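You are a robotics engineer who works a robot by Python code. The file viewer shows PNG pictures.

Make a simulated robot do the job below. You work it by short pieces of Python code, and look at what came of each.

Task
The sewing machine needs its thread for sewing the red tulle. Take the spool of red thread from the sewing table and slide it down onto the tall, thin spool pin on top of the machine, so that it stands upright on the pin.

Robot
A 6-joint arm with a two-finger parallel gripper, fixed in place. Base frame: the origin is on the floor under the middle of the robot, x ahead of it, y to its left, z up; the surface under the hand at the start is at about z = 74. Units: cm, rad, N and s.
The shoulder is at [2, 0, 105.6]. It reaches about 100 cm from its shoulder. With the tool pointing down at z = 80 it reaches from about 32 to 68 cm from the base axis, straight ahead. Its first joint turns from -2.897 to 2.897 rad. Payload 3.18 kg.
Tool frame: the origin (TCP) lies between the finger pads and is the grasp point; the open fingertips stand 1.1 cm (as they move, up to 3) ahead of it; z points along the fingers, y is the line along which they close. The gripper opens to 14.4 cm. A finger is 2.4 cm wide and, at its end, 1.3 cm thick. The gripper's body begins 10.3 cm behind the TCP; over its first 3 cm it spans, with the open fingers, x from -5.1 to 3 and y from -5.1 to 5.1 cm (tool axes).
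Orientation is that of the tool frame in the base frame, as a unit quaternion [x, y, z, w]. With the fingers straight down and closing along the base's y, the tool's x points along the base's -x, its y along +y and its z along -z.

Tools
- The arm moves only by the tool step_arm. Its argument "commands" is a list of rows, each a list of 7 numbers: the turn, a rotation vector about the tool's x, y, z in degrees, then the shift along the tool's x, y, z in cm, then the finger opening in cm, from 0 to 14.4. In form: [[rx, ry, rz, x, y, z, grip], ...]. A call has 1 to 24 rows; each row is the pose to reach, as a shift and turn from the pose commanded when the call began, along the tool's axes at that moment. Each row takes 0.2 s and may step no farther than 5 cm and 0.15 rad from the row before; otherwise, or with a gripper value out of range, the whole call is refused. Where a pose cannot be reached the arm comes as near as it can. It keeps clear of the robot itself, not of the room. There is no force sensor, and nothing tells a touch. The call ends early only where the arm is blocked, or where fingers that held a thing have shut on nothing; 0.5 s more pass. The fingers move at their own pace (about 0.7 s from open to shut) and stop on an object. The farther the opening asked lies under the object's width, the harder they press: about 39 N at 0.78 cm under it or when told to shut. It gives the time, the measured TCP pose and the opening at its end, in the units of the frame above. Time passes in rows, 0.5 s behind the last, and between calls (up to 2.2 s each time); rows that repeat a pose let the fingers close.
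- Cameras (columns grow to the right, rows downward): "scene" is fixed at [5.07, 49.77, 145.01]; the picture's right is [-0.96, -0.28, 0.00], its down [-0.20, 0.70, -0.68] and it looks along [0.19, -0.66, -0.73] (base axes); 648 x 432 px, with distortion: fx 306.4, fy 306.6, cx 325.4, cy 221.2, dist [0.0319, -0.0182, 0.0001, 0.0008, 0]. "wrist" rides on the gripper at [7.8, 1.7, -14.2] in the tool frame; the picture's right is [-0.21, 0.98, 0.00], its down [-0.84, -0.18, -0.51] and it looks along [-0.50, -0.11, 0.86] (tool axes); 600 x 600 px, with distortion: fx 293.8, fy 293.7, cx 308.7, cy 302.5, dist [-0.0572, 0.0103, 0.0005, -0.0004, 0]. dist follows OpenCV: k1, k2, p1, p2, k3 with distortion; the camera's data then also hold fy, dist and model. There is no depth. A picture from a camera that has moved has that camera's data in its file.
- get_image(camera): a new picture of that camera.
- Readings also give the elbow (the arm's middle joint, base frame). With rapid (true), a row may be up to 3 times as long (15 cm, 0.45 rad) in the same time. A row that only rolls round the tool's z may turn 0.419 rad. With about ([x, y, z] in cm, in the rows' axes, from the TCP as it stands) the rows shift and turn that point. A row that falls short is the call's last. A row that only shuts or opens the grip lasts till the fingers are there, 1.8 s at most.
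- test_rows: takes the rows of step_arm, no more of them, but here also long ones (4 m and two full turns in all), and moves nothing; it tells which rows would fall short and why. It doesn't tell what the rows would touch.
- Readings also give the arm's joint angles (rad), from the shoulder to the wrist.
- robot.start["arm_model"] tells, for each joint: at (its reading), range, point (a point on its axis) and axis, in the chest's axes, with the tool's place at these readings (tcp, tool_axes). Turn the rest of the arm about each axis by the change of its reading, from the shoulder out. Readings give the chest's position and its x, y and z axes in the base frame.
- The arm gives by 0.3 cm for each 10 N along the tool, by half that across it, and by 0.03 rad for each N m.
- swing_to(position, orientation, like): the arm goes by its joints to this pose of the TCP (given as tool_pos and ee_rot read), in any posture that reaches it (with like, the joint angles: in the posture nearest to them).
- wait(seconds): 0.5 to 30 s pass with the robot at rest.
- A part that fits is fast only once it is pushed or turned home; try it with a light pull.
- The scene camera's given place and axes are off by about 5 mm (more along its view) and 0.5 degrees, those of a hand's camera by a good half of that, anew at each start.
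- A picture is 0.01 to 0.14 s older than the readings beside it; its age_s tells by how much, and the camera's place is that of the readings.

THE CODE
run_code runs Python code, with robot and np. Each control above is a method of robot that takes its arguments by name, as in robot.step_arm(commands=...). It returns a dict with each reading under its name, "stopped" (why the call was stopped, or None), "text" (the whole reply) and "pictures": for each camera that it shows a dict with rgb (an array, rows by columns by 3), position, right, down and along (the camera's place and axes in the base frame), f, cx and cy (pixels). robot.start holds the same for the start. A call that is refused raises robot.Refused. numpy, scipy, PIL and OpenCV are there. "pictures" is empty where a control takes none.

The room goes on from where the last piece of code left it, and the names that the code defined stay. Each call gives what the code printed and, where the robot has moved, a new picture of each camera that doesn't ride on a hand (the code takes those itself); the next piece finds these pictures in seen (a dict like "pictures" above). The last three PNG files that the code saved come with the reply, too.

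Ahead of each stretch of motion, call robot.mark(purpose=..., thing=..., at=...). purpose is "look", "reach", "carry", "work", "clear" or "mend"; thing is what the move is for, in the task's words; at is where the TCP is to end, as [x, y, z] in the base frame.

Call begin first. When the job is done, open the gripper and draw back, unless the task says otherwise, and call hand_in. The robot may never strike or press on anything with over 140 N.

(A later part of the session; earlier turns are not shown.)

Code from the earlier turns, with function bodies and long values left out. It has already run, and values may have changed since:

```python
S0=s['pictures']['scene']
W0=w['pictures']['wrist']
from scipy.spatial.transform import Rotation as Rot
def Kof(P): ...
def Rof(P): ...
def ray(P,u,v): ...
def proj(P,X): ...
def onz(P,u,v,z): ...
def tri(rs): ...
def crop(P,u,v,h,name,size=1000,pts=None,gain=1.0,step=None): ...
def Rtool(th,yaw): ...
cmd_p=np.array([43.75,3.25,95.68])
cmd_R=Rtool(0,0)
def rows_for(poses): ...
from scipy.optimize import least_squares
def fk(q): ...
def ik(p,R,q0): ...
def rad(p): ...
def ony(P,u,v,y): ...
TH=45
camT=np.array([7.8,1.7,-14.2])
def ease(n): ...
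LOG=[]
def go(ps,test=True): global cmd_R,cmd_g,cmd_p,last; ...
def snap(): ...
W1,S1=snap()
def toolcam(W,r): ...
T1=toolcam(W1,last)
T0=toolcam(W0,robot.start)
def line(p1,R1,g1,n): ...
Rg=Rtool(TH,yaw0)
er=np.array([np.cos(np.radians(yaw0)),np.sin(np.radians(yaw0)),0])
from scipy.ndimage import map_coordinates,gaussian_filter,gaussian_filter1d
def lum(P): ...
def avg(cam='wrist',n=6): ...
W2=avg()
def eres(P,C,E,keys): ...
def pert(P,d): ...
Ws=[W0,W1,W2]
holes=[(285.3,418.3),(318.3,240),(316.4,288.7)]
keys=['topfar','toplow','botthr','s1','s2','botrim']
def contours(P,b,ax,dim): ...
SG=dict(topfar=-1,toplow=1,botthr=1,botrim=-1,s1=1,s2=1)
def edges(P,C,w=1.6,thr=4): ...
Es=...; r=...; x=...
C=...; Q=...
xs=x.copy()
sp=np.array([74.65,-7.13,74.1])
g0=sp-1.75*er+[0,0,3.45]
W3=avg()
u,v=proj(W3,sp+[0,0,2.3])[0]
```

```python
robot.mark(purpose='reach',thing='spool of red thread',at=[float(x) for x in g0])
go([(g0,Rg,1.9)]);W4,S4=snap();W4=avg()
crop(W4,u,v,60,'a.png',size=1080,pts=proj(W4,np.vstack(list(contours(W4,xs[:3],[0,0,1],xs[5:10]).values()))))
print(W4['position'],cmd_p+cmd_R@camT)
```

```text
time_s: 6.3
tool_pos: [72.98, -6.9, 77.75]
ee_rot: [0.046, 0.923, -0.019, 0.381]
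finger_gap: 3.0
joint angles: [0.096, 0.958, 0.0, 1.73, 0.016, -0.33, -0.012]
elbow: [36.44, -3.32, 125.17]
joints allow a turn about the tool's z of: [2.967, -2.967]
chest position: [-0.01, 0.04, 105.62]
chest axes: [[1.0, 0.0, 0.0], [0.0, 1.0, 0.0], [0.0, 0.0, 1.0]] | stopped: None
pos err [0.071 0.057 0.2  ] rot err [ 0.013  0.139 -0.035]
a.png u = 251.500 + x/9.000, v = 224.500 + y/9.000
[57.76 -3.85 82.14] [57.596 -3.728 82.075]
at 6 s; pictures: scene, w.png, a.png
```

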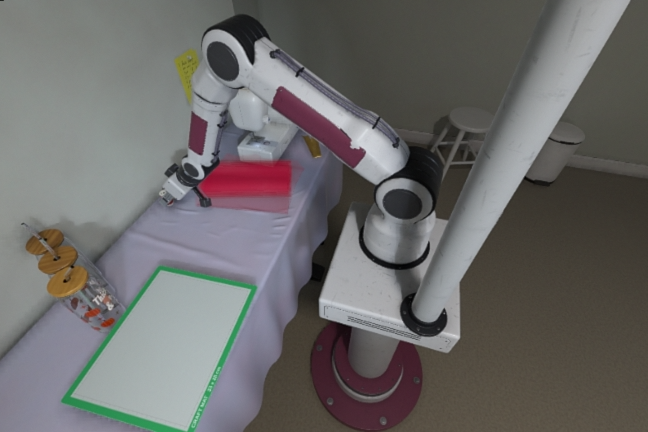

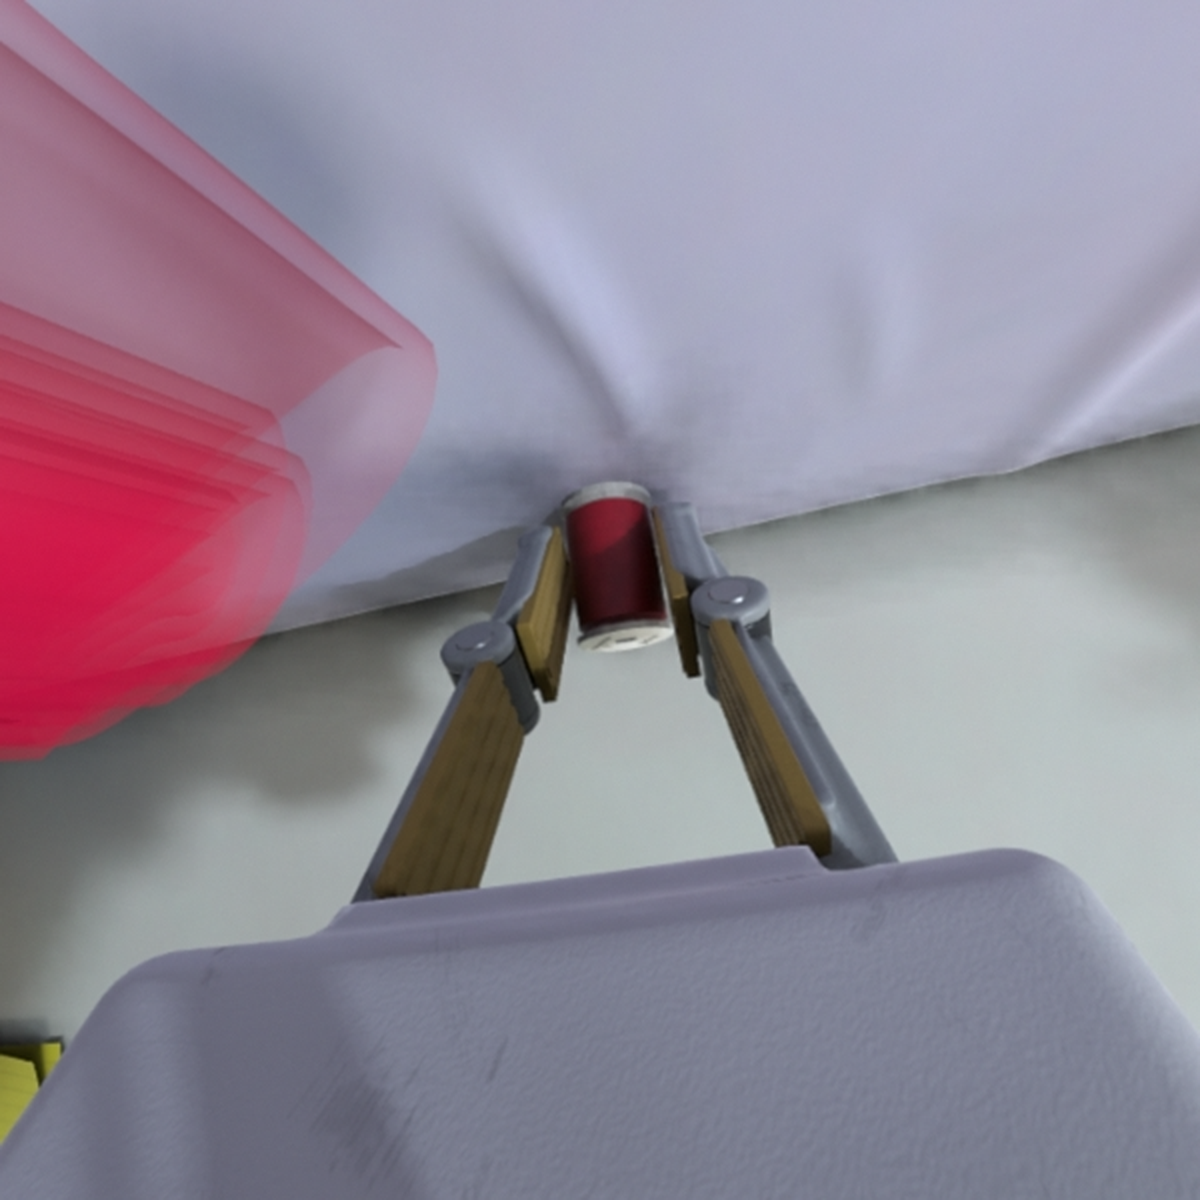

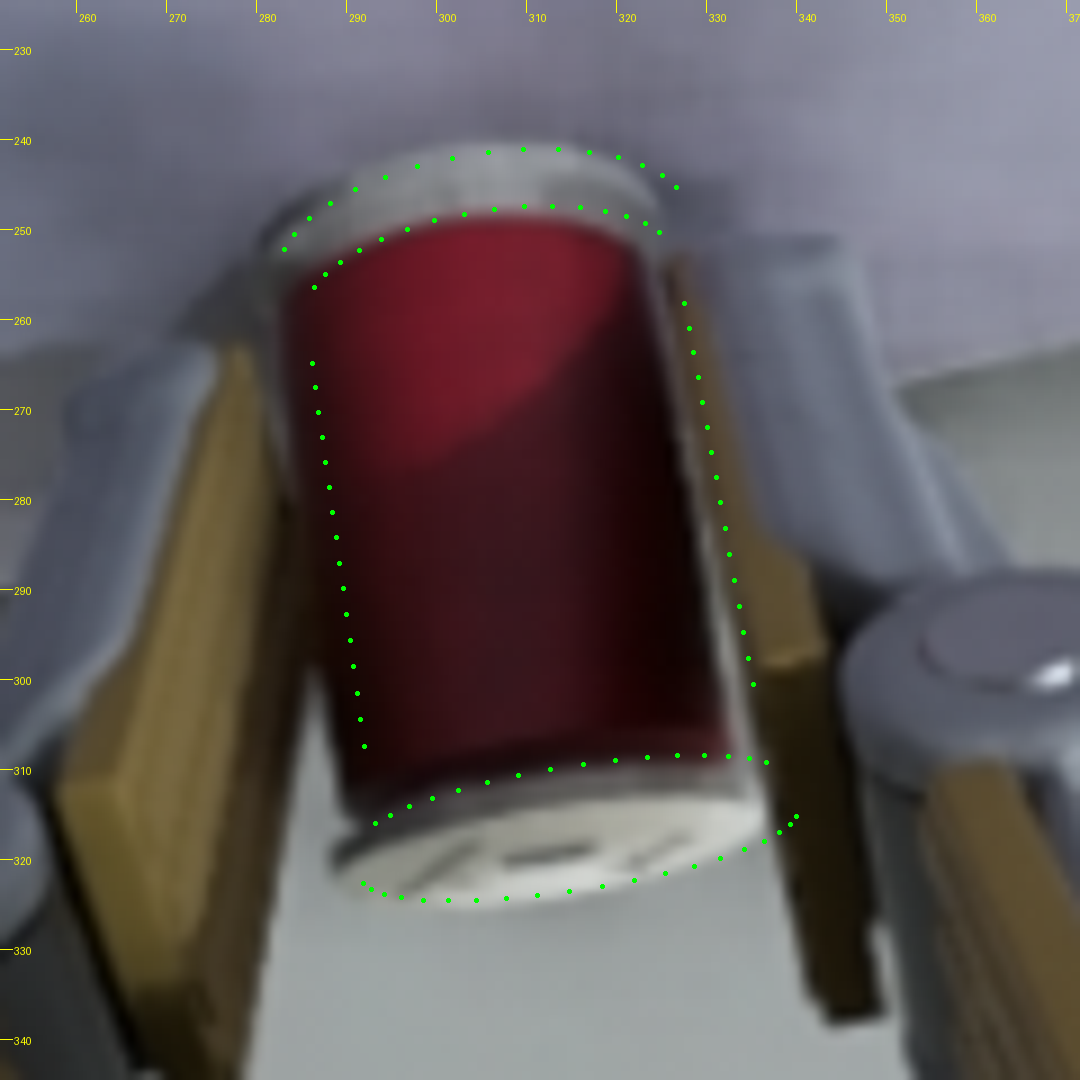

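```python
for yaw in(-10,-20,-25,-30):
    for pin in ([58.7,-51,109.5],[61.5,-56.3,107.6],[64,-61,106]):
        e=np.array([np.cos(np.radians(yaw)),np.sin(np.radians(yaw)),0]);print(yaw,pin,*ik(np.array(pin)-1.7*e+[0,0,5.5],Rtool(TH,yaw),[.8,.7,0,1,0,.6,0]))
print('scene residual at spool',proj(S0,[74.67,-7.2,78.55]),(162.9,192.9))
def bez(Pts,n):
    Pts=np.array(Pts,float);t=np.linspace(0,1,600)[:,None]
    B=(1-t)**3*Pts[0]+3*t*(1-t)**2*Pts[1]+3*t*t*(1-t)*Pts[2]+t**3*Pts[3]
    s=np.r_[0,np.cumsum(np.linalg.norm(np.diff(B,axis=0),axis=1))];tt=np.arange(1,n+1)/n;e=.3*tt+.7*tt*tt*(3-2*tt)
    return np.stack([np.interp(e*s[-1],s,B[:,k]) for k in range(3)],1)
YF=-22
A=np.array([62.3,-42.5,115.5])
pts=bez([cmd_p,[71.5,-7,100],[69,-14,116],A],20)
ps=[];q=np.array(last['joint angles'])
for p in pts:
    a=rad(p); y=a if a>-14 else (YF if a<-30 else a+(a+14)**2/32)
    ps.append((p,Rtool(TH,y),1.9));q,e=ik(p,ps[-1][1],q);print(p,round(y,1),q,round(e,3))
print(robot.test_rows(commands=rows_for(ps))['text'])
```

```text
-10 [58.7, -51, 109.5] [ 0.915  0.622  0.     1.108  0.659  0.893 -1.026] 1.2972696507678002e-13
-10 [61.5, -56.3, 107.6] [ 0.928  0.816  0.     0.817  0.625  0.96  -0.968] 0.6282261652438917
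-10 [64, -61, 106] [ 0.933  0.964  0.     0.609  0.612  0.96  -0.936] 2.5936334252079356
-20 [58.7, -51, 109.5] [ 0.866  0.557  0.     1.222  0.553  0.727 -0.814] 1.7569286212152295e-14
-20 [61.5, -56.3, 107.6] [ 0.886  0.755  0.     0.921  0.515  0.825 -0.765] 1.8081382694918815e-14
-20 [64, -61, 106] [ 0.9    0.983  0.     0.531  0.465  0.96  -0.685] 0.5405382843450198
-25 [58.7, -51, 109.5] [ 0.838  0.533  0.     1.261  0.469  0.657 -0.673] 2.5270557432989093e-14
-25 [61.5, -56.3, 107.6] [ 0.861  0.724  0.     0.979  0.442  0.75  -0.643] 4.721060062413997e-14
-25 [64, -61, 106] [ 0.878  0.968  0.     0.551  0.388  0.925 -0.564] 4.617168606753295e-12
-30 [58.7, -51, 109.5] [ 0.808  0.516  0.     1.29   0.359  0.601 -0.504] 4.696656012576744e-11
-30 [61.5, -56.3, 107.6] [ 0.834  0.701  0.     1.021  0.347  0.688 -0.496] 2.4653961733543877e-13
-30 [64, -61, 106] [ 0.854  0.923  0.     0.642  0.312  0.844 -0.449] 2.3097262793238488e-14
scene residual at spool [[167.184 194.529]] (162.9, 192.9)
[72.83  -6.967 78.781] -5.6 [ 0.098  0.932  0.     1.745 -0.    -0.322  0.   ] 0.0
[72.708 -7.008 80.592] -5.7 [ 0.099  0.893  0.     1.76  -0.    -0.296  0.   ] 0.0
[72.54  -7.115 82.914] -5.8 [ 0.101  0.843  0.     1.774 -0.    -0.261  0.   ] 0.0
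[72.32  -7.331 85.68 ] -6.0 [ 0.104  0.784  0.     1.787 -0.    -0.215  0.   ] 0.0
[72.04  -7.715 88.814] -6.3 [ 0.11   0.72   0.     1.795 -0.    -0.159  0.   ] 0.0
[71.688 -8.34  92.232] -6.8 [ 0.119  0.653  0.     1.796 -0.    -0.094  0.   ] 0.0
[71.25  -9.295 95.832] -7.6 [ 0.133  0.587  0.     1.789 -0.    -0.02   0.   ] 0.0
[ 70.711 -10.676  99.485] -8.8 [ 0.154  0.524  0.     1.772  0.     0.06  -0.   ] 0.0
[ 70.06  -12.57  103.028] -10.5 [ 0.183  0.469  0.     1.746  0.     0.141 -0.   ] 0.0
[ 69.298 -15.016 106.272] -12.6 [ 0.22   0.424  0.     1.712  0.     0.22  -0.   ] 0.0
[ 68.446 -17.963 109.043] -15.1 [ 0.264  0.393  0.     1.674  0.002  0.29  -0.003] 0.0
[ 67.544 -21.268 111.24 ] -17.5 [ 0.317  0.375  0.     1.632  0.025  0.349 -0.031] 0.0
[ 66.634 -24.741 112.866] -19.4 [ 0.375  0.371  0.     1.589  0.066  0.398 -0.086] 0.0
[ 65.755 -28.207 113.994] -20.8 [ 0.436  0.377  0.     1.546  0.121  0.438 -0.161] 0.0
[ 64.933 -31.521 114.727] -21.6 [ 0.496  0.391  0.     1.501  0.183  0.475 -0.247] 0.0
[ 64.189 -34.571 115.164] -22.0 [ 0.552  0.411  0.     1.456  0.245  0.509 -0.335] 0.0
[ 63.541 -37.267 115.395] -22 [ 0.601  0.435  0.     1.412  0.3    0.541 -0.413] 0.0
[ 63.001 -39.533 115.491] -22 [ 0.641  0.458  0.     1.371  0.339  0.57  -0.473] 0.0
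[ 62.583 -41.299 115.511] -22 [ 0.671  0.478  0.     1.338  0.367  0.593 -0.514] 0.0
[ 62.3 -42.5 115.5] -22 [ 0.691  0.493  0.     1.313  0.383  0.609 -0.54 ] 0.0
every row is in reach
at 6 s; pictures: scene
```

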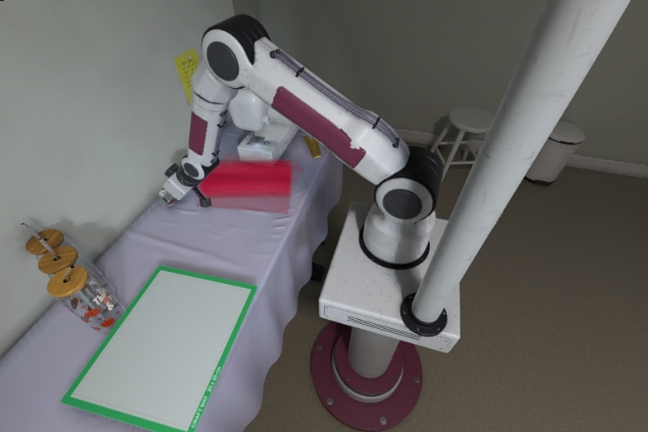

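```python
A=np.array([61.3,-41.8,115.3])
pts=bez([cmd_p,[71.5,-7,100],[68.5,-14,116],A],19)
ps=[]
for p in pts:
    a=rad(p); y=a if a>-14 else (YF if a<-30 else a+(a+14)**2/32)
    ps.append((p,Rtool(TH,y),1.9))
robot.mark(purpose='carry',thing='spool of red thread',at=[58.0,-54.5,112.5])
go(ps);W5,S5=snap();W5=avg();S5=avg('scene')
crop(W5,308,285,60,'a.png',size=1080);crop(S5,250,55,45,'b.png',size=1080,gain=1.3)
print(W5['position'],cmd_p+cmd_R@camT)
```

```text
time_s: 10.6
tool_pos: [61.34, -41.93, 115.14]
ee_rot: [0.176, 0.907, -0.074, 0.375]
finger_gap: 3.0
joint angles: [0.695, 0.461, 0.0, 1.377, 0.403, 0.578, -0.567]
elbow: [18.22, -13.41, 139.4]
joints allow a turn about the tool's z of: [3.491, -2.443]
chest position: [-0.01, 0.04, 105.62]
chest axes: [[1.0, 0.0, 0.0], [0.0, 1.0, 0.0], [0.0, 0.0, 1.0]] | stopped: None
pos err [ 0.04 -0.13 -0.16] rot err [-0.1    0.094 -0.016]
a.png u = 247.500 + x/9.000, v = 224.500 + y/9.000
b.png u = 204.500 + x/12.000, v = 9.500 + y/12.000
[ 47.37 -34.7  119.7 ] [ 47.513 -34.396 119.825]
at 11 s; pictures: scene, w.png, a.png, b.png
```

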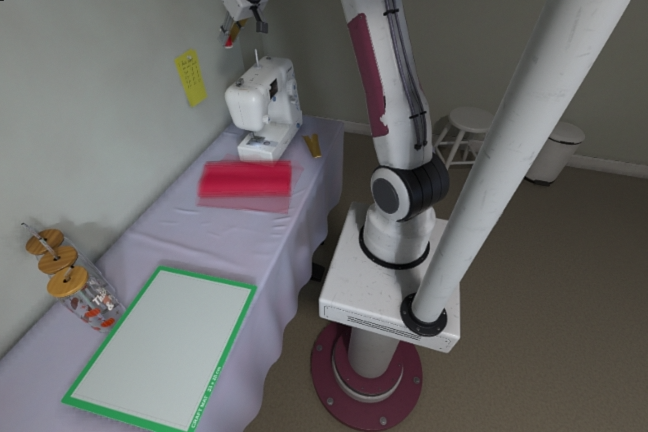

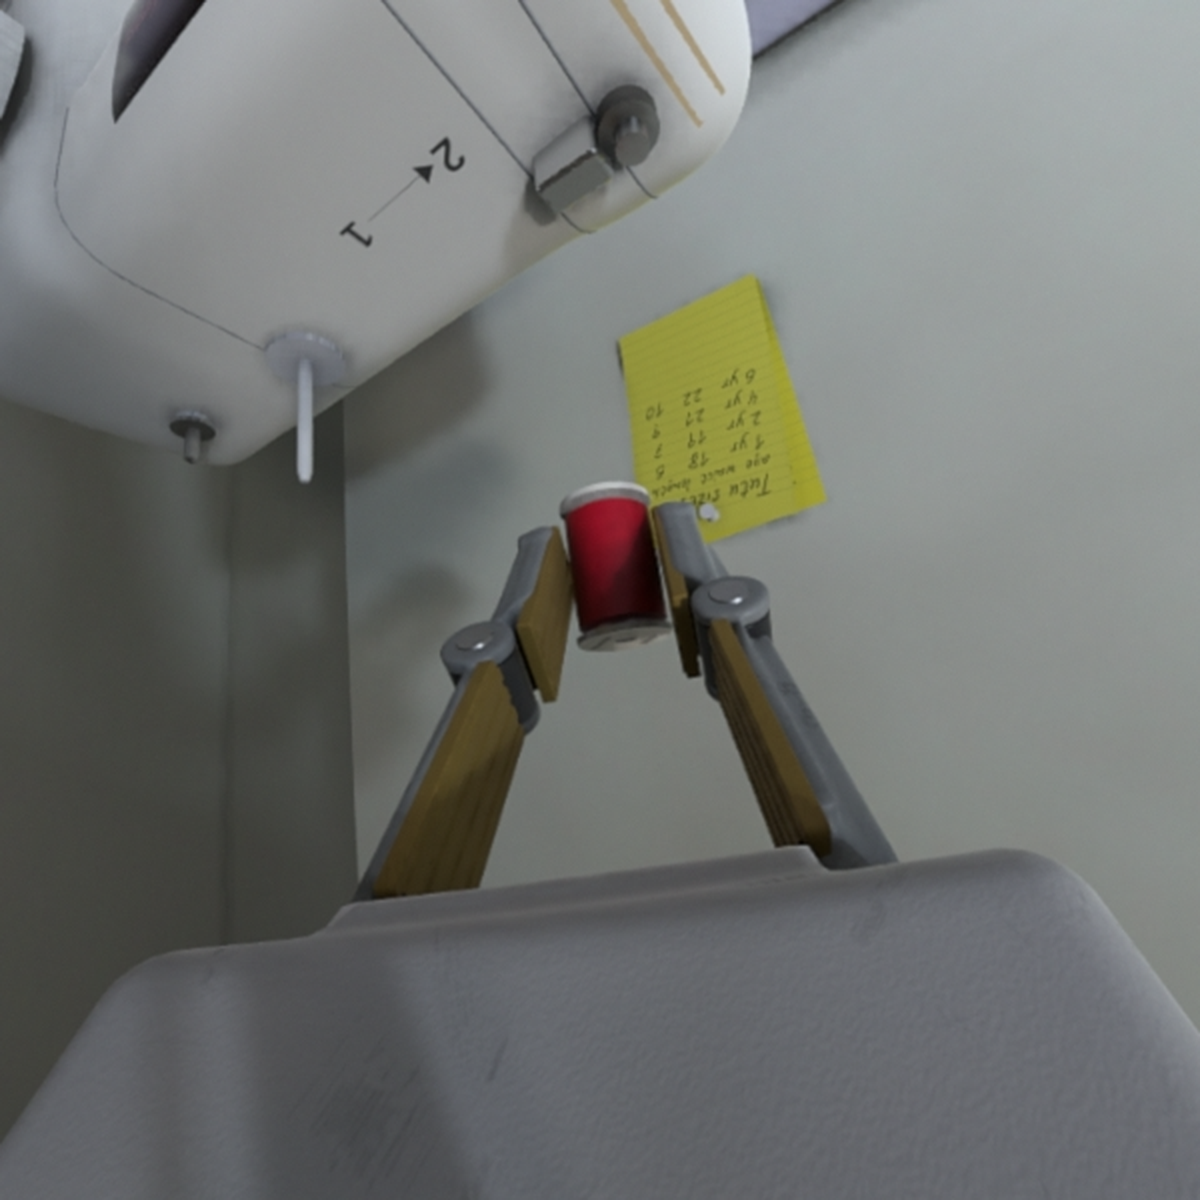

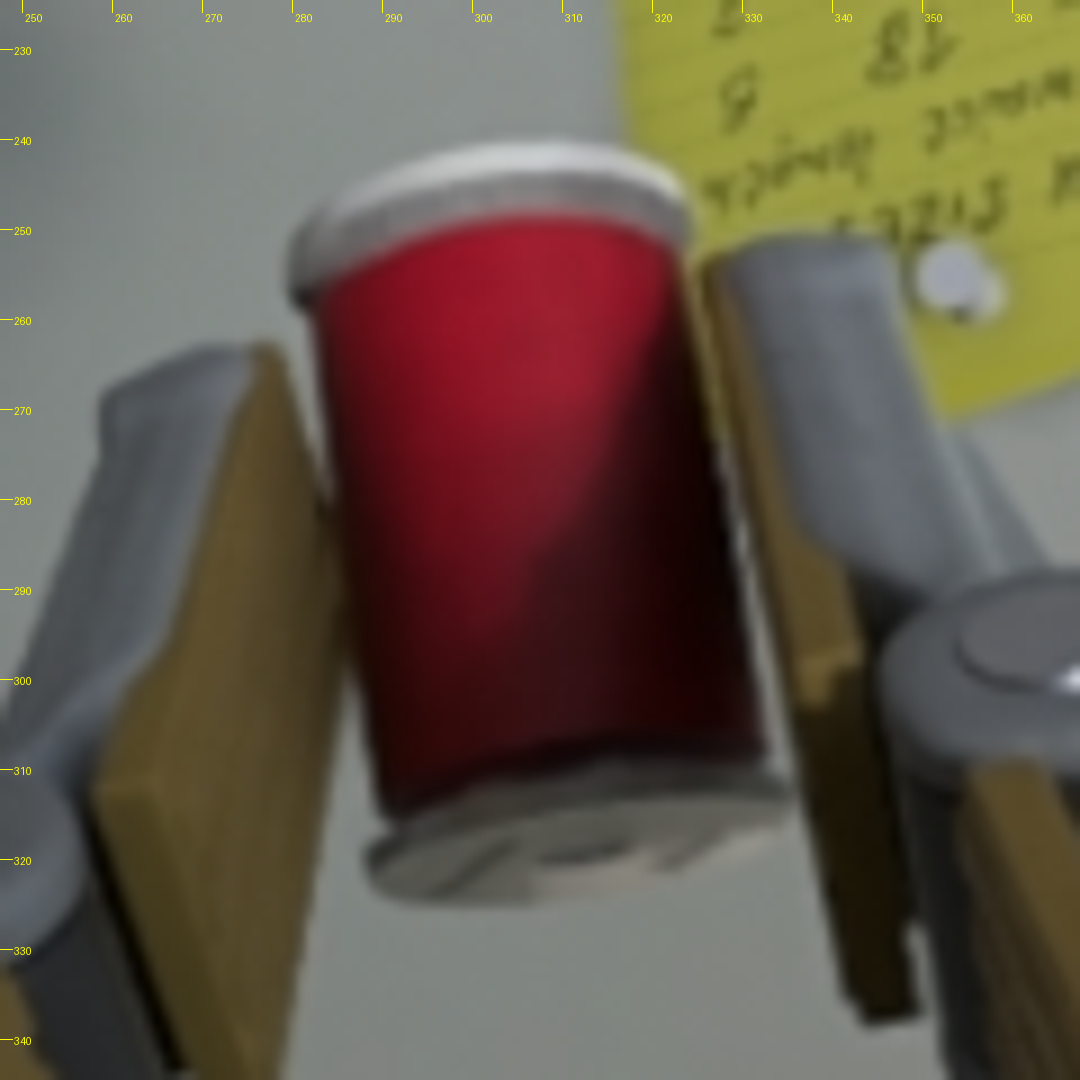

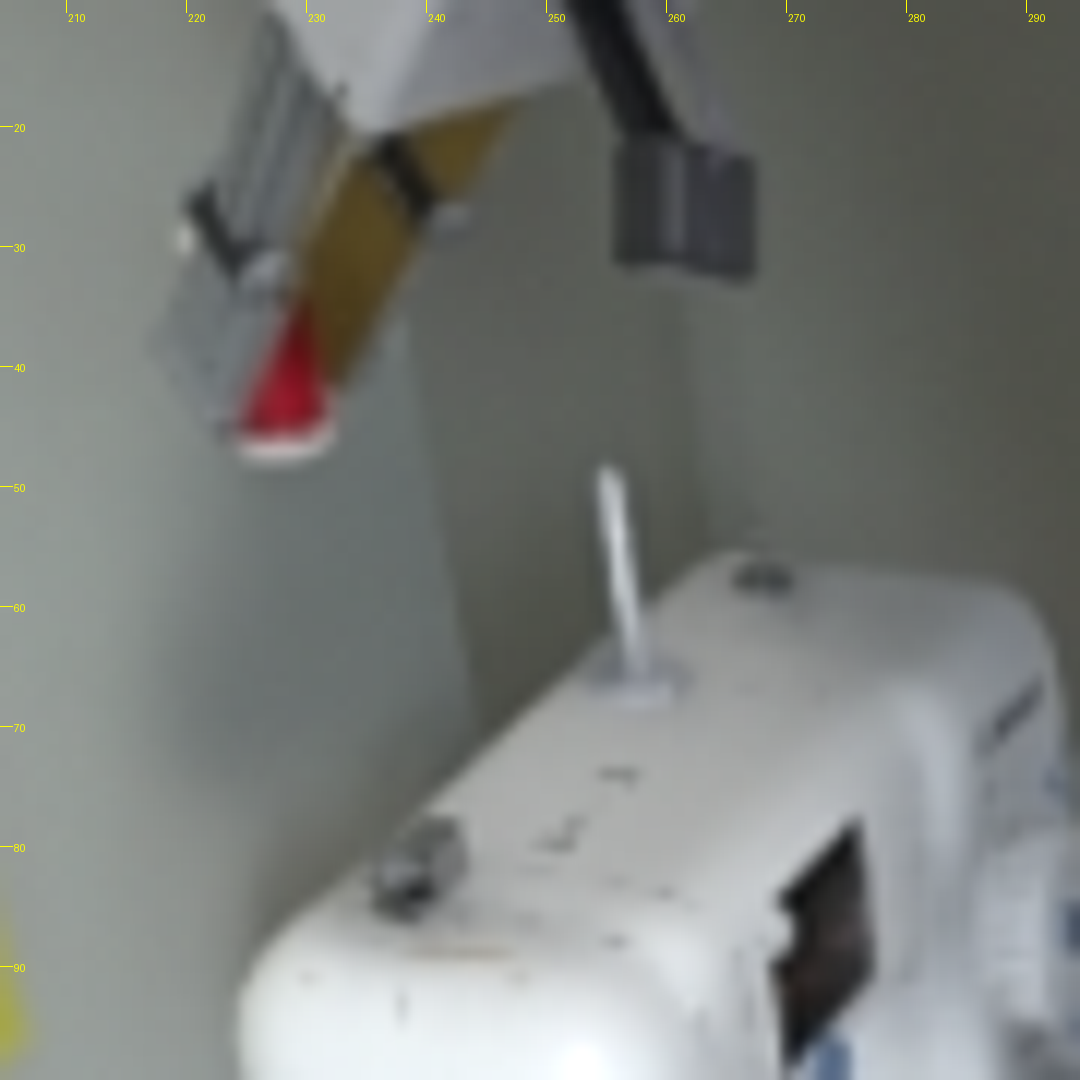

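```python
crop(W5,152,205,45,'a.png',size=1080)
# spool in camera frame
def fit_held(P,b0,dim,keys=('topfar','toplow','botthr','s1','s2'),tiltsd=.01):
    x=np.r_[b0,0,0]
    for it in range(5):
        E=edges(P,contours(P,x[:3],[x[3],x[4],1],dim),w=2 if it<1 else 1.2)
        r=least_squares(lambda x:np.r_[eres(P,contours(P,x[:3],[x[3],x[4],1],dim),E,keys)/.3,x[3:]/tiltsd],x,loss='soft_l1');x=r.x
    C=contours(P,x[:3],[x[3],x[4],1],dim)
    print({k:(int(E[k][2].sum()),round(float(eres(P,C,E,[k]).mean()),2)) for k in keys})
    return x
dim=xs[5:10]
x3=fit_held(W3,xs[:3],dim);x4=fit_held(W4,xs[:3]+[0,-.2,0],dim);print(x3,x4)
bc=Rof(W4).T@(x4[:3]-W4['position'])
x5=fit_held(W5,W5['position']+Rof(W5)@bc,dim);print(x5,bc,Rof(W5).T@(x5[:3]-W5['position']))
print('scene pred',proj(S5,x5[:3]),'seen about (228.0,46.2)')
off=proj(S5,x5[:3])[0]-[228.0,46.2]
print('tip',tri([ray(S5,*(np.array([255,48.2])+off)),ray(W5,152,241)]),'base',tri([ray(S5,*(np.array([257.5,66])+off)),ray(W5,152,181)]))
```

```text
a.png u = 106.500 + x/12.000, v = 159.500 + y/12.000
{'topfar': (15, 0.09), 'toplow': (14, 0.05), 'botthr': (15, 0.14), 's1': (16, -0.23), 's2': (16, -0.31)}
{'topfar': (14, 0.05), 'toplow': (14, 0.06), 'botthr': (16, 0.05), 's1': (14, -0.08), 's2': (16, -0.12)}
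[74.678 -7.178 74.163 -0.003 -0.003] [74.68  -7.436 74.164 -0.002  0.002]
{'topfar': (3, 0.32), 'toplow': (14, 0.12), 'botthr': (14, 0.11), 's1': (14, -0.16), 's2': (16, -0.11)}
[ 62.637 -42.878 111.847  -0.023   0.022] [-0.418 -3.164 18.776] [-0.43  -3.123 18.753]
scene pred [[230.859  47.614]] seen about (228.0,46.2)
tip (array([ 58.342, -52.173, 108.845]), [0.01340135214679309, 0.013401352146794873]) base (array([ 59.1  , -53.496, 102.664]), [0.02285487306450756, 0.02285487306451016])
at 11 s; pictures: a.png
```

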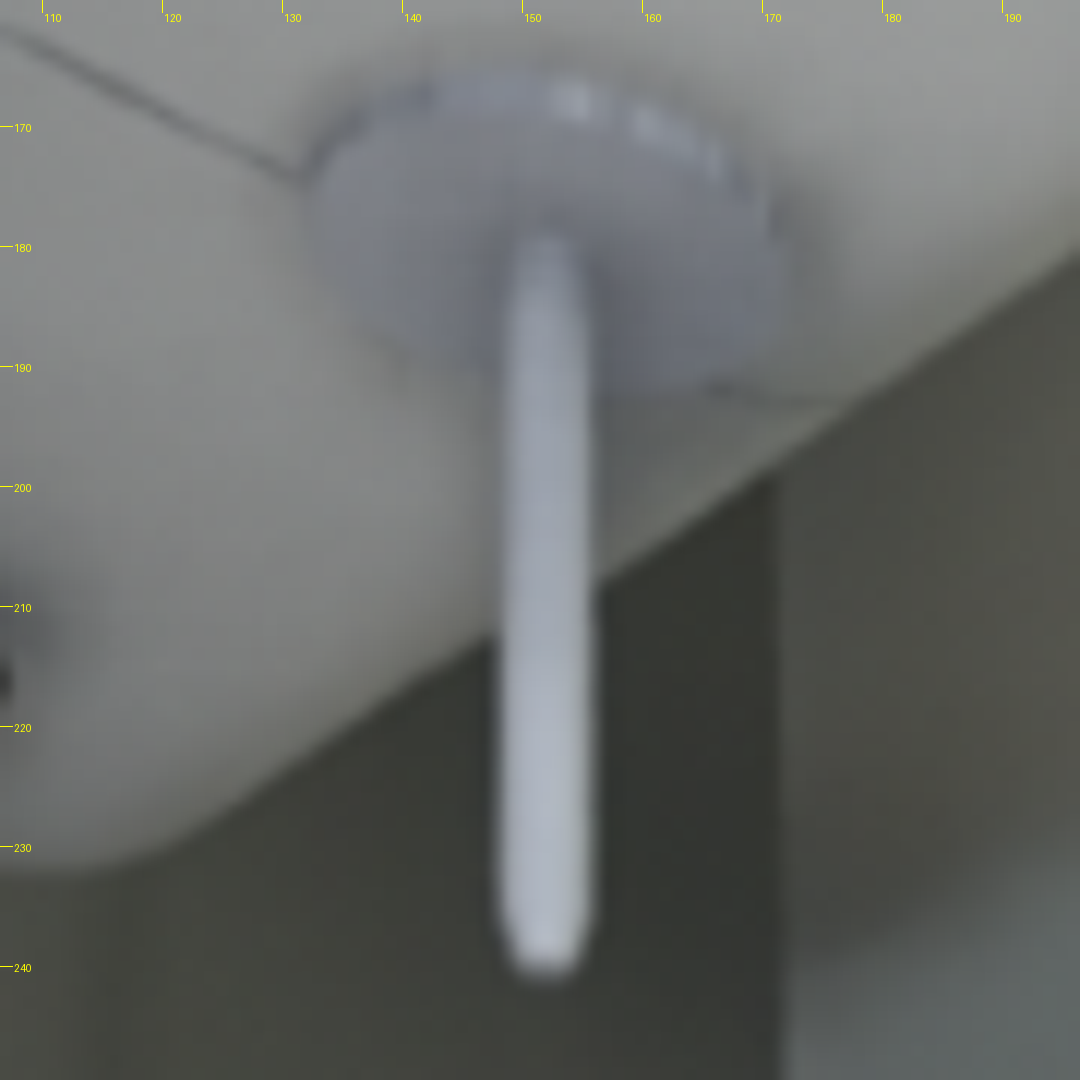

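```python
Rf=Rtool(TH,YF)
Rc=Rot.from_matrix(np.stack([Rof(T0),Rof(T1),Rg.T@Rof(W2),Rg.T@Rof(W3),Rf.T@Rof(W5)])).mean().as_matrix()
bT=camT+Rc@bc;print(bT,Rf@bT)
tgt=np.array([58.8,-52.0,111.0])-Rf@bT
robot.mark(purpose='carry',thing='spool of red thread',at=[float(x) for x in tgt])
go(line(tgt,Rf,1.9,6));W6,S6=snap();W6=avg();S6=avg('scene')
crop(W6,295,235,100,'a.png',size=1200);crop(S6,255,50,30,'b.png',size=1080,gain=1.3)
print(W6['position'],cmd_p+cmd_R@camT)
```

```text
[ 1.248 -0.161  3.586] [ 1.473 -0.768 -3.418]
time_s: 12.4
tool_pos: [57.32, -51.2, 114.49]
ee_rot: [0.176, 0.907, -0.075, 0.376]
finger_gap: 3.0
joint angles: [0.86, 0.571, 0.0, 1.218, 0.527, 0.695, -0.77]
elbow: [17.96, -18.85, 136.45]
joints allow a turn about the tool's z of: [3.665, -2.269]
chest position: [-0.01, 0.04, 105.62]
chest axes: [[1.0, 0.0, 0.0], [0.0, 1.0, 0.0], [0.0, 0.0, 1.0]] | stopped: None
pos err [-0.007  0.032  0.072] rot err [-0.224  0.01  -0.051]
a.png u = 194.500 + x/6.000, v = 134.500 + y/6.000
b.png u = 224.500 + x/18.000, v = 19.500 + y/18.000
[ 43.65 -43.93 118.94] [ 43.541 -43.828 118.944]
at 12 s; pictures: scene, w.png, a.png, b.png
```

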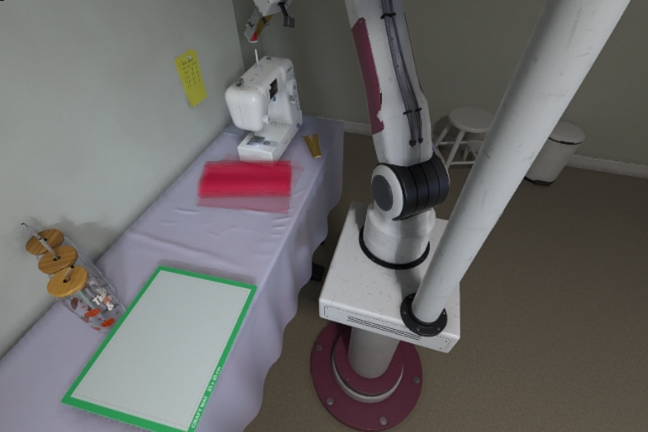

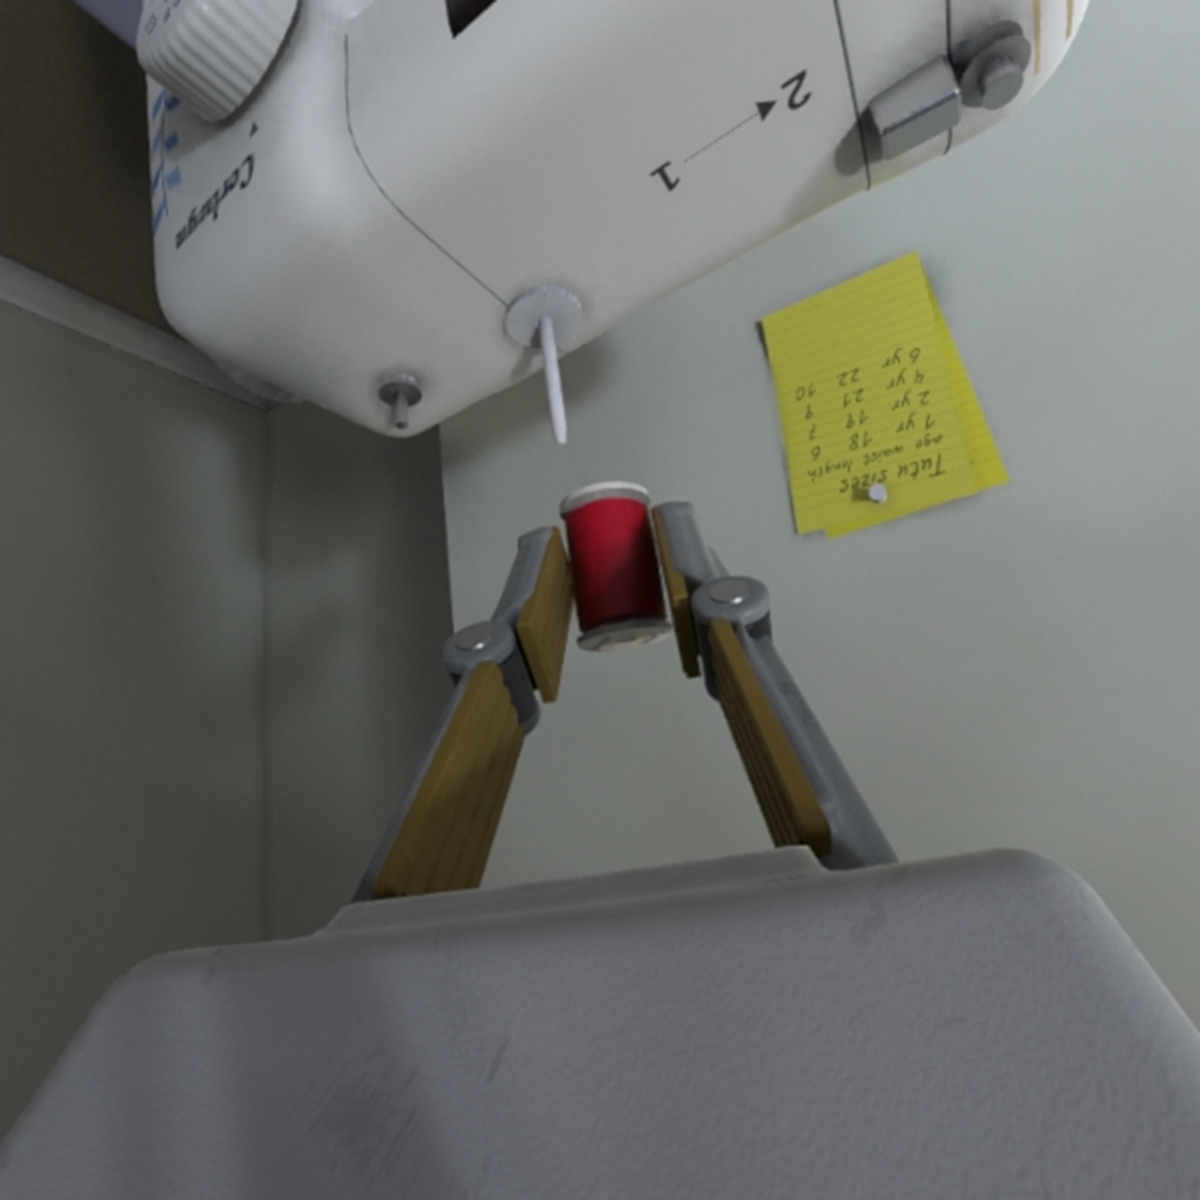

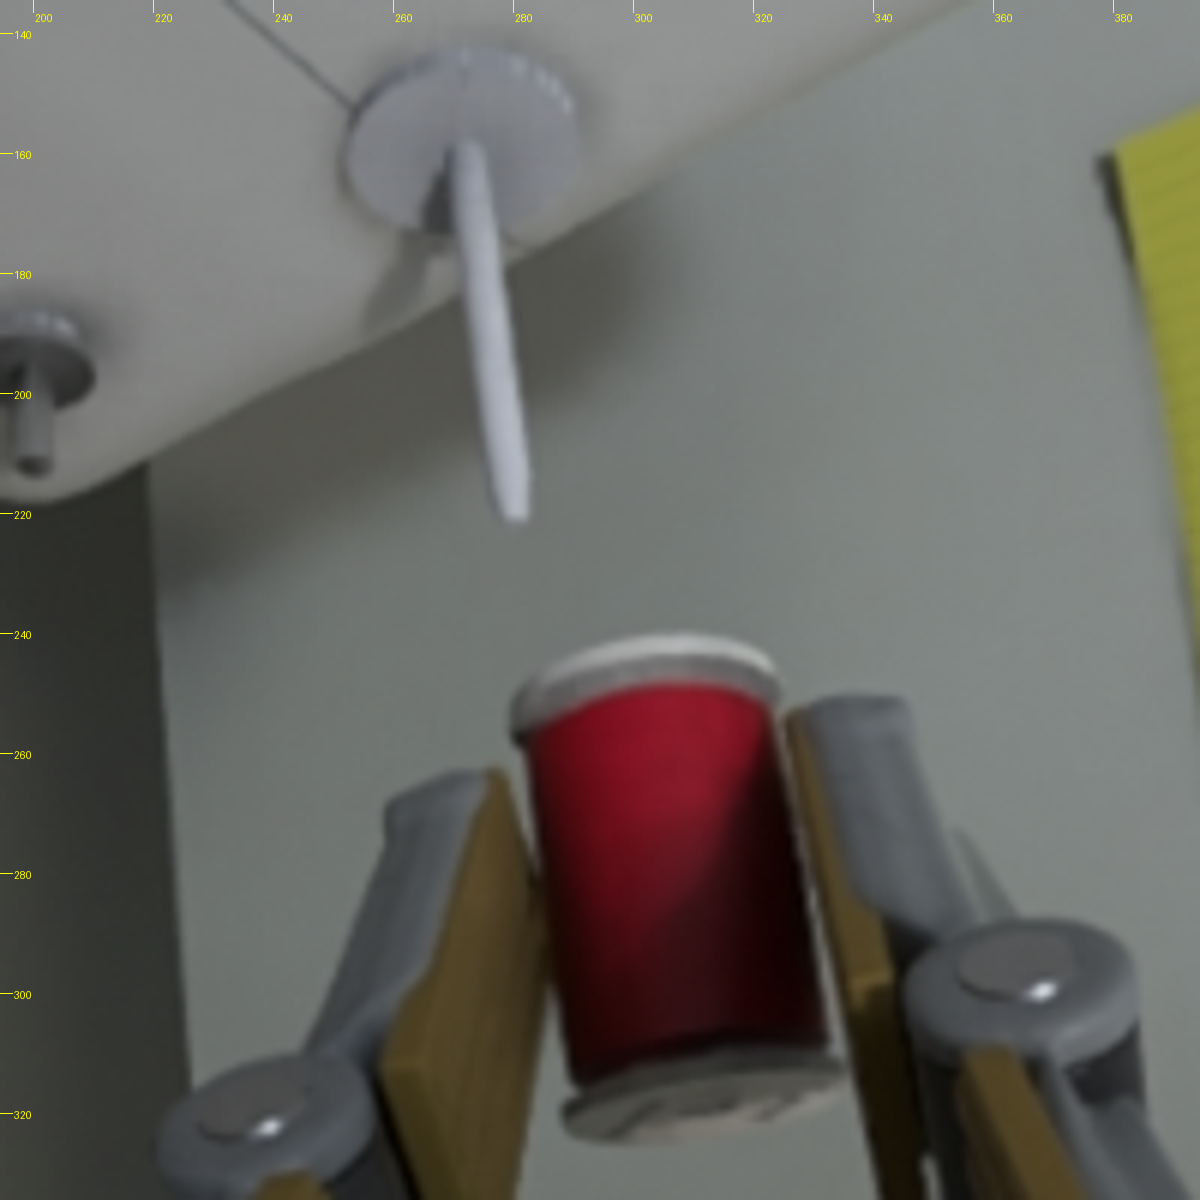

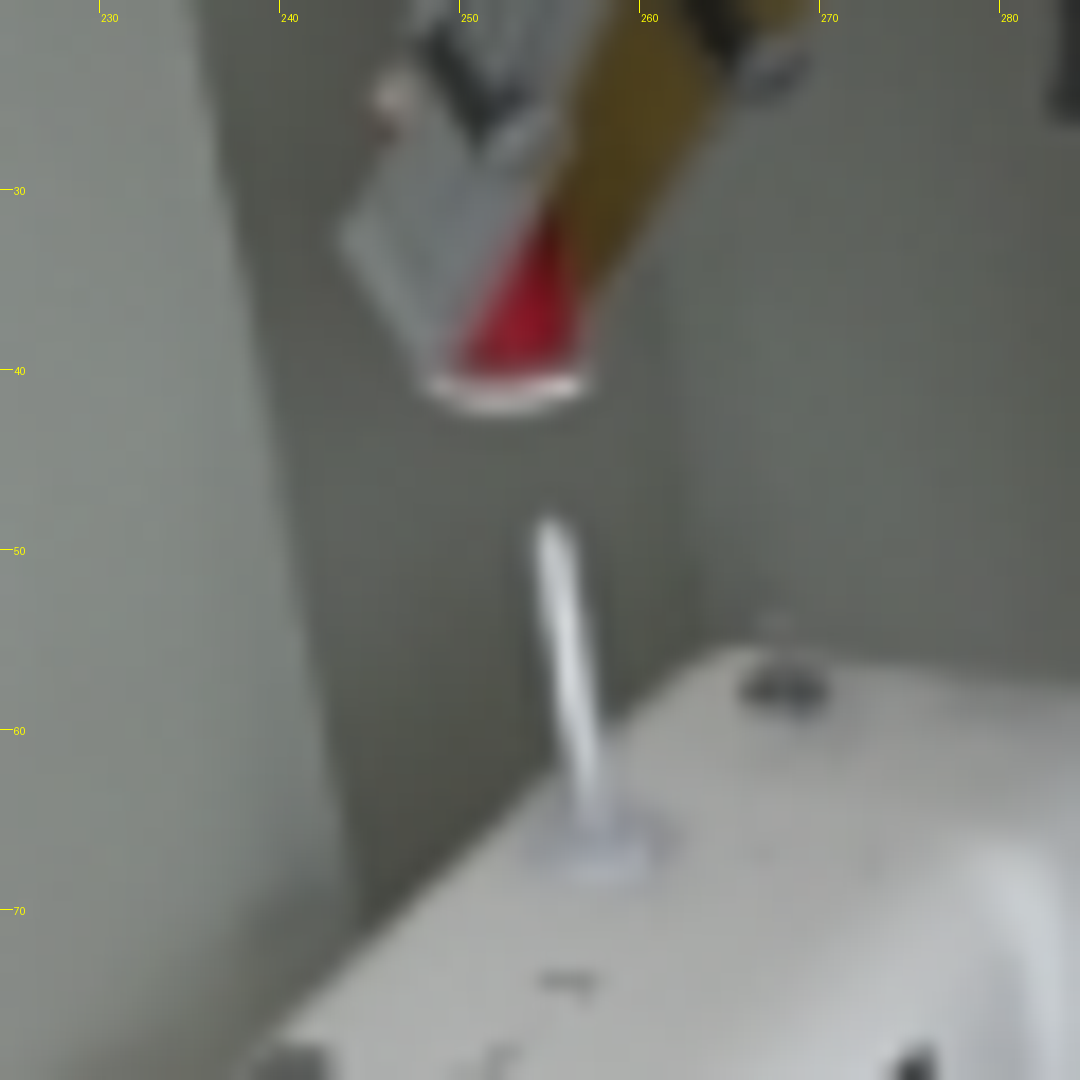

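```python
def pinline(P,a,b,v0,v1,hw=7):
    L=lum(P);out=[]
    for v in range(v0,v1+1):
        u=a[0]+(b[0]-a[0])*(v-a[1])/(b[1]-a[1]);s=np.arange(u-hw-2,u+hw+2,.02)
        g=gaussian_filter1d(map_coordinates(L,[np.full_like(s,v),s],order=3),20,order=1)[100:-100];s=s[100:-100]
        out.append(((s[g.argmax()]+s[g.argmin()])/2,v,s[g.argmin()]-s[g.argmax()]))
    out=np.array(out);c=np.polyfit(out[:,1],out[:,0],1)
    return c,out[:,2].mean(),np.std(out[:,0]-np.polyval(c,out[:,1]))
def pintip(P,c,v):
    s=np.arange(v-4,v+4,.02);g=gaussian_filter1d(map_coordinates(lum(P),[s,np.polyval(c,s)],order=3),20,order=1);vv=s[g.argmin()];return np.array([np.polyval(c,vv),vv])
l5=pinline(W5,(152,181),(152,241),192,233);l6=pinline(W6,(272,160),(280,220),165,212)
t5=pintip(W5,l5[0],241);t6=pintip(W6,l6[0],221);print(l5,l6,t5,t6)
def withpose(P,p,R):
    Q=dict(P);Q['position']=np.array(p)+R@camT;M=R@Rc;Q['right'],Q['down'],Q['along']=M.T;return Q
def variants(P,L):
    r=L['r'];return dict(pic=P,cmd=withpose(P,*L['cmd']),read=withpose(P,r['tool_pos'],Rot.from_quat(r['ee_rot']).as_matrix()),fk=withpose(P,*fk(np.array(r['joint angles']))))
V5=variants(W5,LOG[4]);V6=variants(W6,LOG[5])
for k in V5:
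    tip,e=tri([ray(V5[k],np.polyval(l5[0],t5[1]-1),t5[1]-1),ray(V6[k],np.polyval(l6[0],t6[1]-1.1),t6[1]-1.1)]);base,e2=tri([ray(V5[k],np.polyval(l5[0],180.5),180.5),ray(V6[k],np.polyval(l6[0],159.5),159.5)])
    b=V6[k]['position']+Rof(V6[k])@bc
    print(k,tip,round(e[0],3),base,round(e2[0],3),'spool',b,'d',tip-b)
print(np.round(lum(S6)[38:45,245:261]).astype(int));print(np.round(lum(S6)[47:62,251:261]).astype(int))
```

```text
(array([ -0.007, 153.616]), np.float64(7.0961904761941055), np.float64(0.029542863018599208)) (array([  0.171, 243.699]), np.float64(5.606249999994901), np.float64(1.1212841309608306)) [151.913 239.94 ] [281.473 220.98 ]
pic [ 59.179 -53.481 107.889] 0.025 [ 59.346 -53.778 102.377] 0.037 spool [ 58.932 -52.111 111.05 ] d [ 0.247 -1.37  -3.161]
cmd [ 59.581 -53.693 107.532] 0.046 [ 59.729 -53.972 101.863] 0.041 spool [ 58.8 -52.  111. ] d [ 0.781 -1.693 -3.468]
read [ 59.51  -53.655 107.577] 0.02 [ 59.662 -53.96  101.931] 0.012 spool [ 58.791 -51.983 111.075] d [ 0.719 -1.672 -3.497]
fk [ 59.211 -53.415 107.721] 0.052 [ 59.358 -53.702 102.194] 0.044 spool [ 58.851 -51.973 110.88 ] d [ 0.36  -1.443 -3.159]
[[ 67  73  90  96  91  82  68  52  49  45  41  50  70  71  69  67]
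 [ 68  68  80  92  86  74  55  48  51  48  48  57  71  71  70  69]
 [ 69  69  74  89  91  77  64  61  64  69  74  80  84  73  70  70]
 [ 70  69  71  90 113 105 101 103 104 117 131 137  96  73  70  70]
 [ 71  71  71  73  83  99 115 121 118 113  98  83  72  70  71  70]
 [ 71  72  72  72  71  73  76  77  77  75  71  69  70  71  71  70]
 [ 74  73  73  72  71  71  71  70  70  71  71  71  71  72  71  70]]
[[ 72  72  71  71  71  70  71  71  70  69]
 [ 71  71  70  71  81  71  69  70  70  68]
 [ 70  70  69  81 125  94  68  69  69  68]
 [ 71  70  68  86 147 121  72  66  68  67]
 [ 70  69  66  81 144 137  74  65  67  67]
 [ 69  68  64  74 136 146  75  62  66  66]
 [ 67  67  64  71 130 156  83  61  65  65]
 [ 66  66  63  67 119 164  97  63  64  64]
 [ 65  64  63  63 101 163 104  63  63  63]
 [ 65  64  62  59  88 164 116  65  62  63]
 [ 64  63  63  58  79 163 128  68  60  61]
 [ 63  63  62  58  75 156 137  70  59  66]
 [ 62  62  62  59  71 143 145  78  68  92]
 [ 62  62  61  58  66 125 150  98  96 114]
 [ 61  61  61  59  62 108 152 118 113 121]]
at 12 s; pictures: none, as the robot has not moved
```

```python
l6=pinline(W6,(272,160),(280,220),183,212,hw=5.5);l6b=pinline(W6,(272.3,160),(280,220),162,212,hw=4.6);print(l6,l6b)
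l6=l6b if l6b[2]<.12 else l6
t6=pintip(W6,l6[0],221)
for k in V5:
    tip,e=tri([ray(V5[k],np.polyval(l5[0],t5[1]-.5),t5[1]-.5),ray(V6[k],np.polyval(l6[0],t6[1]-1.1),t6[1]-1.1)]);base,e2=tri([ray(V5[k],np.polyval(l5[0],180.5),180.5),ray(V6[k],np.polyval(l6[0],159.5),159.5)])
    b=V6[k]['position']+Rof(V6[k])@bc
    print(k,tip,round(e[0],3),base,round(e2[0],3),'spool',b,'d',tip-b,'scene d px',proj(S6,[tip[0],tip[1],b[2]])-proj(S6,b),proj(S6,tip)-proj(S6,b))
S6=avg('scene',16)
def scene_pin(S,v0=50,v1=58):
    L=lum(S);o=[]
    for v in range(v0,v1+1):
        us=np.arange(253,259) if v<55 else np.arange(254,260);p=L[v,us];p=np.clip(p-(p[0]+p[-1])/2,0,None);o.append((p@us/p.sum(),v))
    o=np.array(o);return np.polyfit(o[:,1],o[:,0],1),o
cS,o=scene_pin(S6);print(cS,o.mean(0));pp=proj(S6,[[60.3,-53.6,107.7],[60.3,-53.6,102.2]]);slope=(pp[1,0]-pp[0,0])/(pp[1,1]-pp[0,1]);print(pp,slope,'pin u at 40.6',o[:,0].mean()+slope*(40.6-54))
a=np.linspace(0,2*np.pi,60);b=V6['cmd']['position']+Rof(V6['cmd'])@bc
ring=np.vstack([b+np.c_[1.5*np.cos(a),1.5*np.sin(a),0*a+h] for h in(0,.2)]);rp=proj(S6,ring)-proj(S6,b);print(rp.min(0),rp.max(0))
crop(S6,253,45,12,'a.png',size=1080,gain=1.5,pts=rp+[252.75,40.9])
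for ch in range(3):print(np.round(S6['rgb'][36:44,246:260,ch]).astype(int))
```

```text
(array([  0.134, 250.915]), np.float64(6.34733333332756), np.float64(0.07648265386088489)) (array([  0.143, 249.251]), np.float64(6.03450980391608), np.float64(0.4821637961930169))
pic [ 59.238 -53.588 107.838] 0.001 [ 59.228 -53.585 102.561] 0.045 spool [ 58.932 -52.111 111.05 ] d [ 0.306 -1.477 -3.212] scene d px [[ 1.056 -1.516]] [[2.639 9.076]]
cmd [ 59.64  -53.802 107.479] 0.073 [ 59.608 -53.773 102.053] 0.033 spool [ 58.8 -52.  111. ] d [ 0.84  -1.802 -3.521] scene d px [[-0.001 -1.986]] [[1.746 9.574]]
read [ 59.572 -53.765 107.523] 0.007 [ 59.541 -53.76  102.122] 0.019 spool [ 58.791 -51.983 111.075] d [ 0.78  -1.782 -3.551] scene d px [[ 0.139 -1.949]] [[1.899 9.723]]
fk [ 59.268 -53.521 107.671] 0.079 [ 59.24  -53.508 102.378] 0.036 spool [ 58.851 -51.973 110.88 ] d [ 0.417 -1.549 -3.209] scene d px [[ 0.839 -1.625]] [[2.421 8.934]]
[  0.151 247.71 ] [255.854  54.   ]
[[254.851  51.284]
 [257.499  68.284]] 0.1557391585174261 pin u at 40.6 253.76713330502483
[-4.725 -2.194] [4.594 1.547]
a.png u = 240.500 + x/45.000, v = 32.500 + y/45.000
[[ 92  91  86  86  85  92  97  96  93  86  79  73  71  70]
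 [ 82  92  89  86  88  98  98 102 100  92  82  81  74  69]
 [ 71  88  94  92  94  96  97 105 102  90  82  84  74  69]
 [ 67  78  91  91  90  86  91  99  94  86  81  81  73  69]
 [ 68  73  89  95  89  86  90  94  96  95  92  89  73  69]
 [ 69  71  90 114 109 111 114 116 127 138 140  97  72  68]
 [ 70  70  72  83  99 116 123 121 114  97  83  71  69  69]
 [ 71  70  70  70  72  75  76  75  74  70  68  68  70  70]]
[[ 96  95  90  89  82  75  56  32  18  16  31  49  64  69]
 [ 86  96  93  87  79  68  43  26  18  18  33  58  68  69]
 [ 74  91  97  89  77  55  32  25  20  19  35  64  70  70]
 [ 70  81  92  85  68  41  29  29  27  30  46  67  71  71]
 [ 70  75  90  90  71  53  48  50  56  64  74  83  73  71]
 [ 71  72  90 112 102  97  97  99 113 129 135  97  74  71]
 [ 72  72  74  84  99 114 121 119 112  98  84  73  71  71]
 [ 73  72  72  72  74  77  78  78  76  73  70  71  73  72]]
[[ 94  94  90  90  84  78  61  39  26  22  29  41  55  63]
 [ 84  95  93  88  81  72  50  35  28  25  34  54  63  65]
 [ 71  90  97  91  80  60  40  35  30  27  38  62  67  66]
 [ 66  78  92  86  71  46  36  37  35  37  48  66  68  67]
 [ 67  73  89  90  73  57  52  55  61  68  76  81  70  67]
 [ 67  70  89 111 102  98  98 100 114 129 135  95  71  67]
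 [ 68  68  71  81  97 113 119 117 111  96  81  70  68  68]
 [ 69  69  69  69  71  74  75  74  73  69  67  67  69  68]]
at 12 s; pictures: a.png
```

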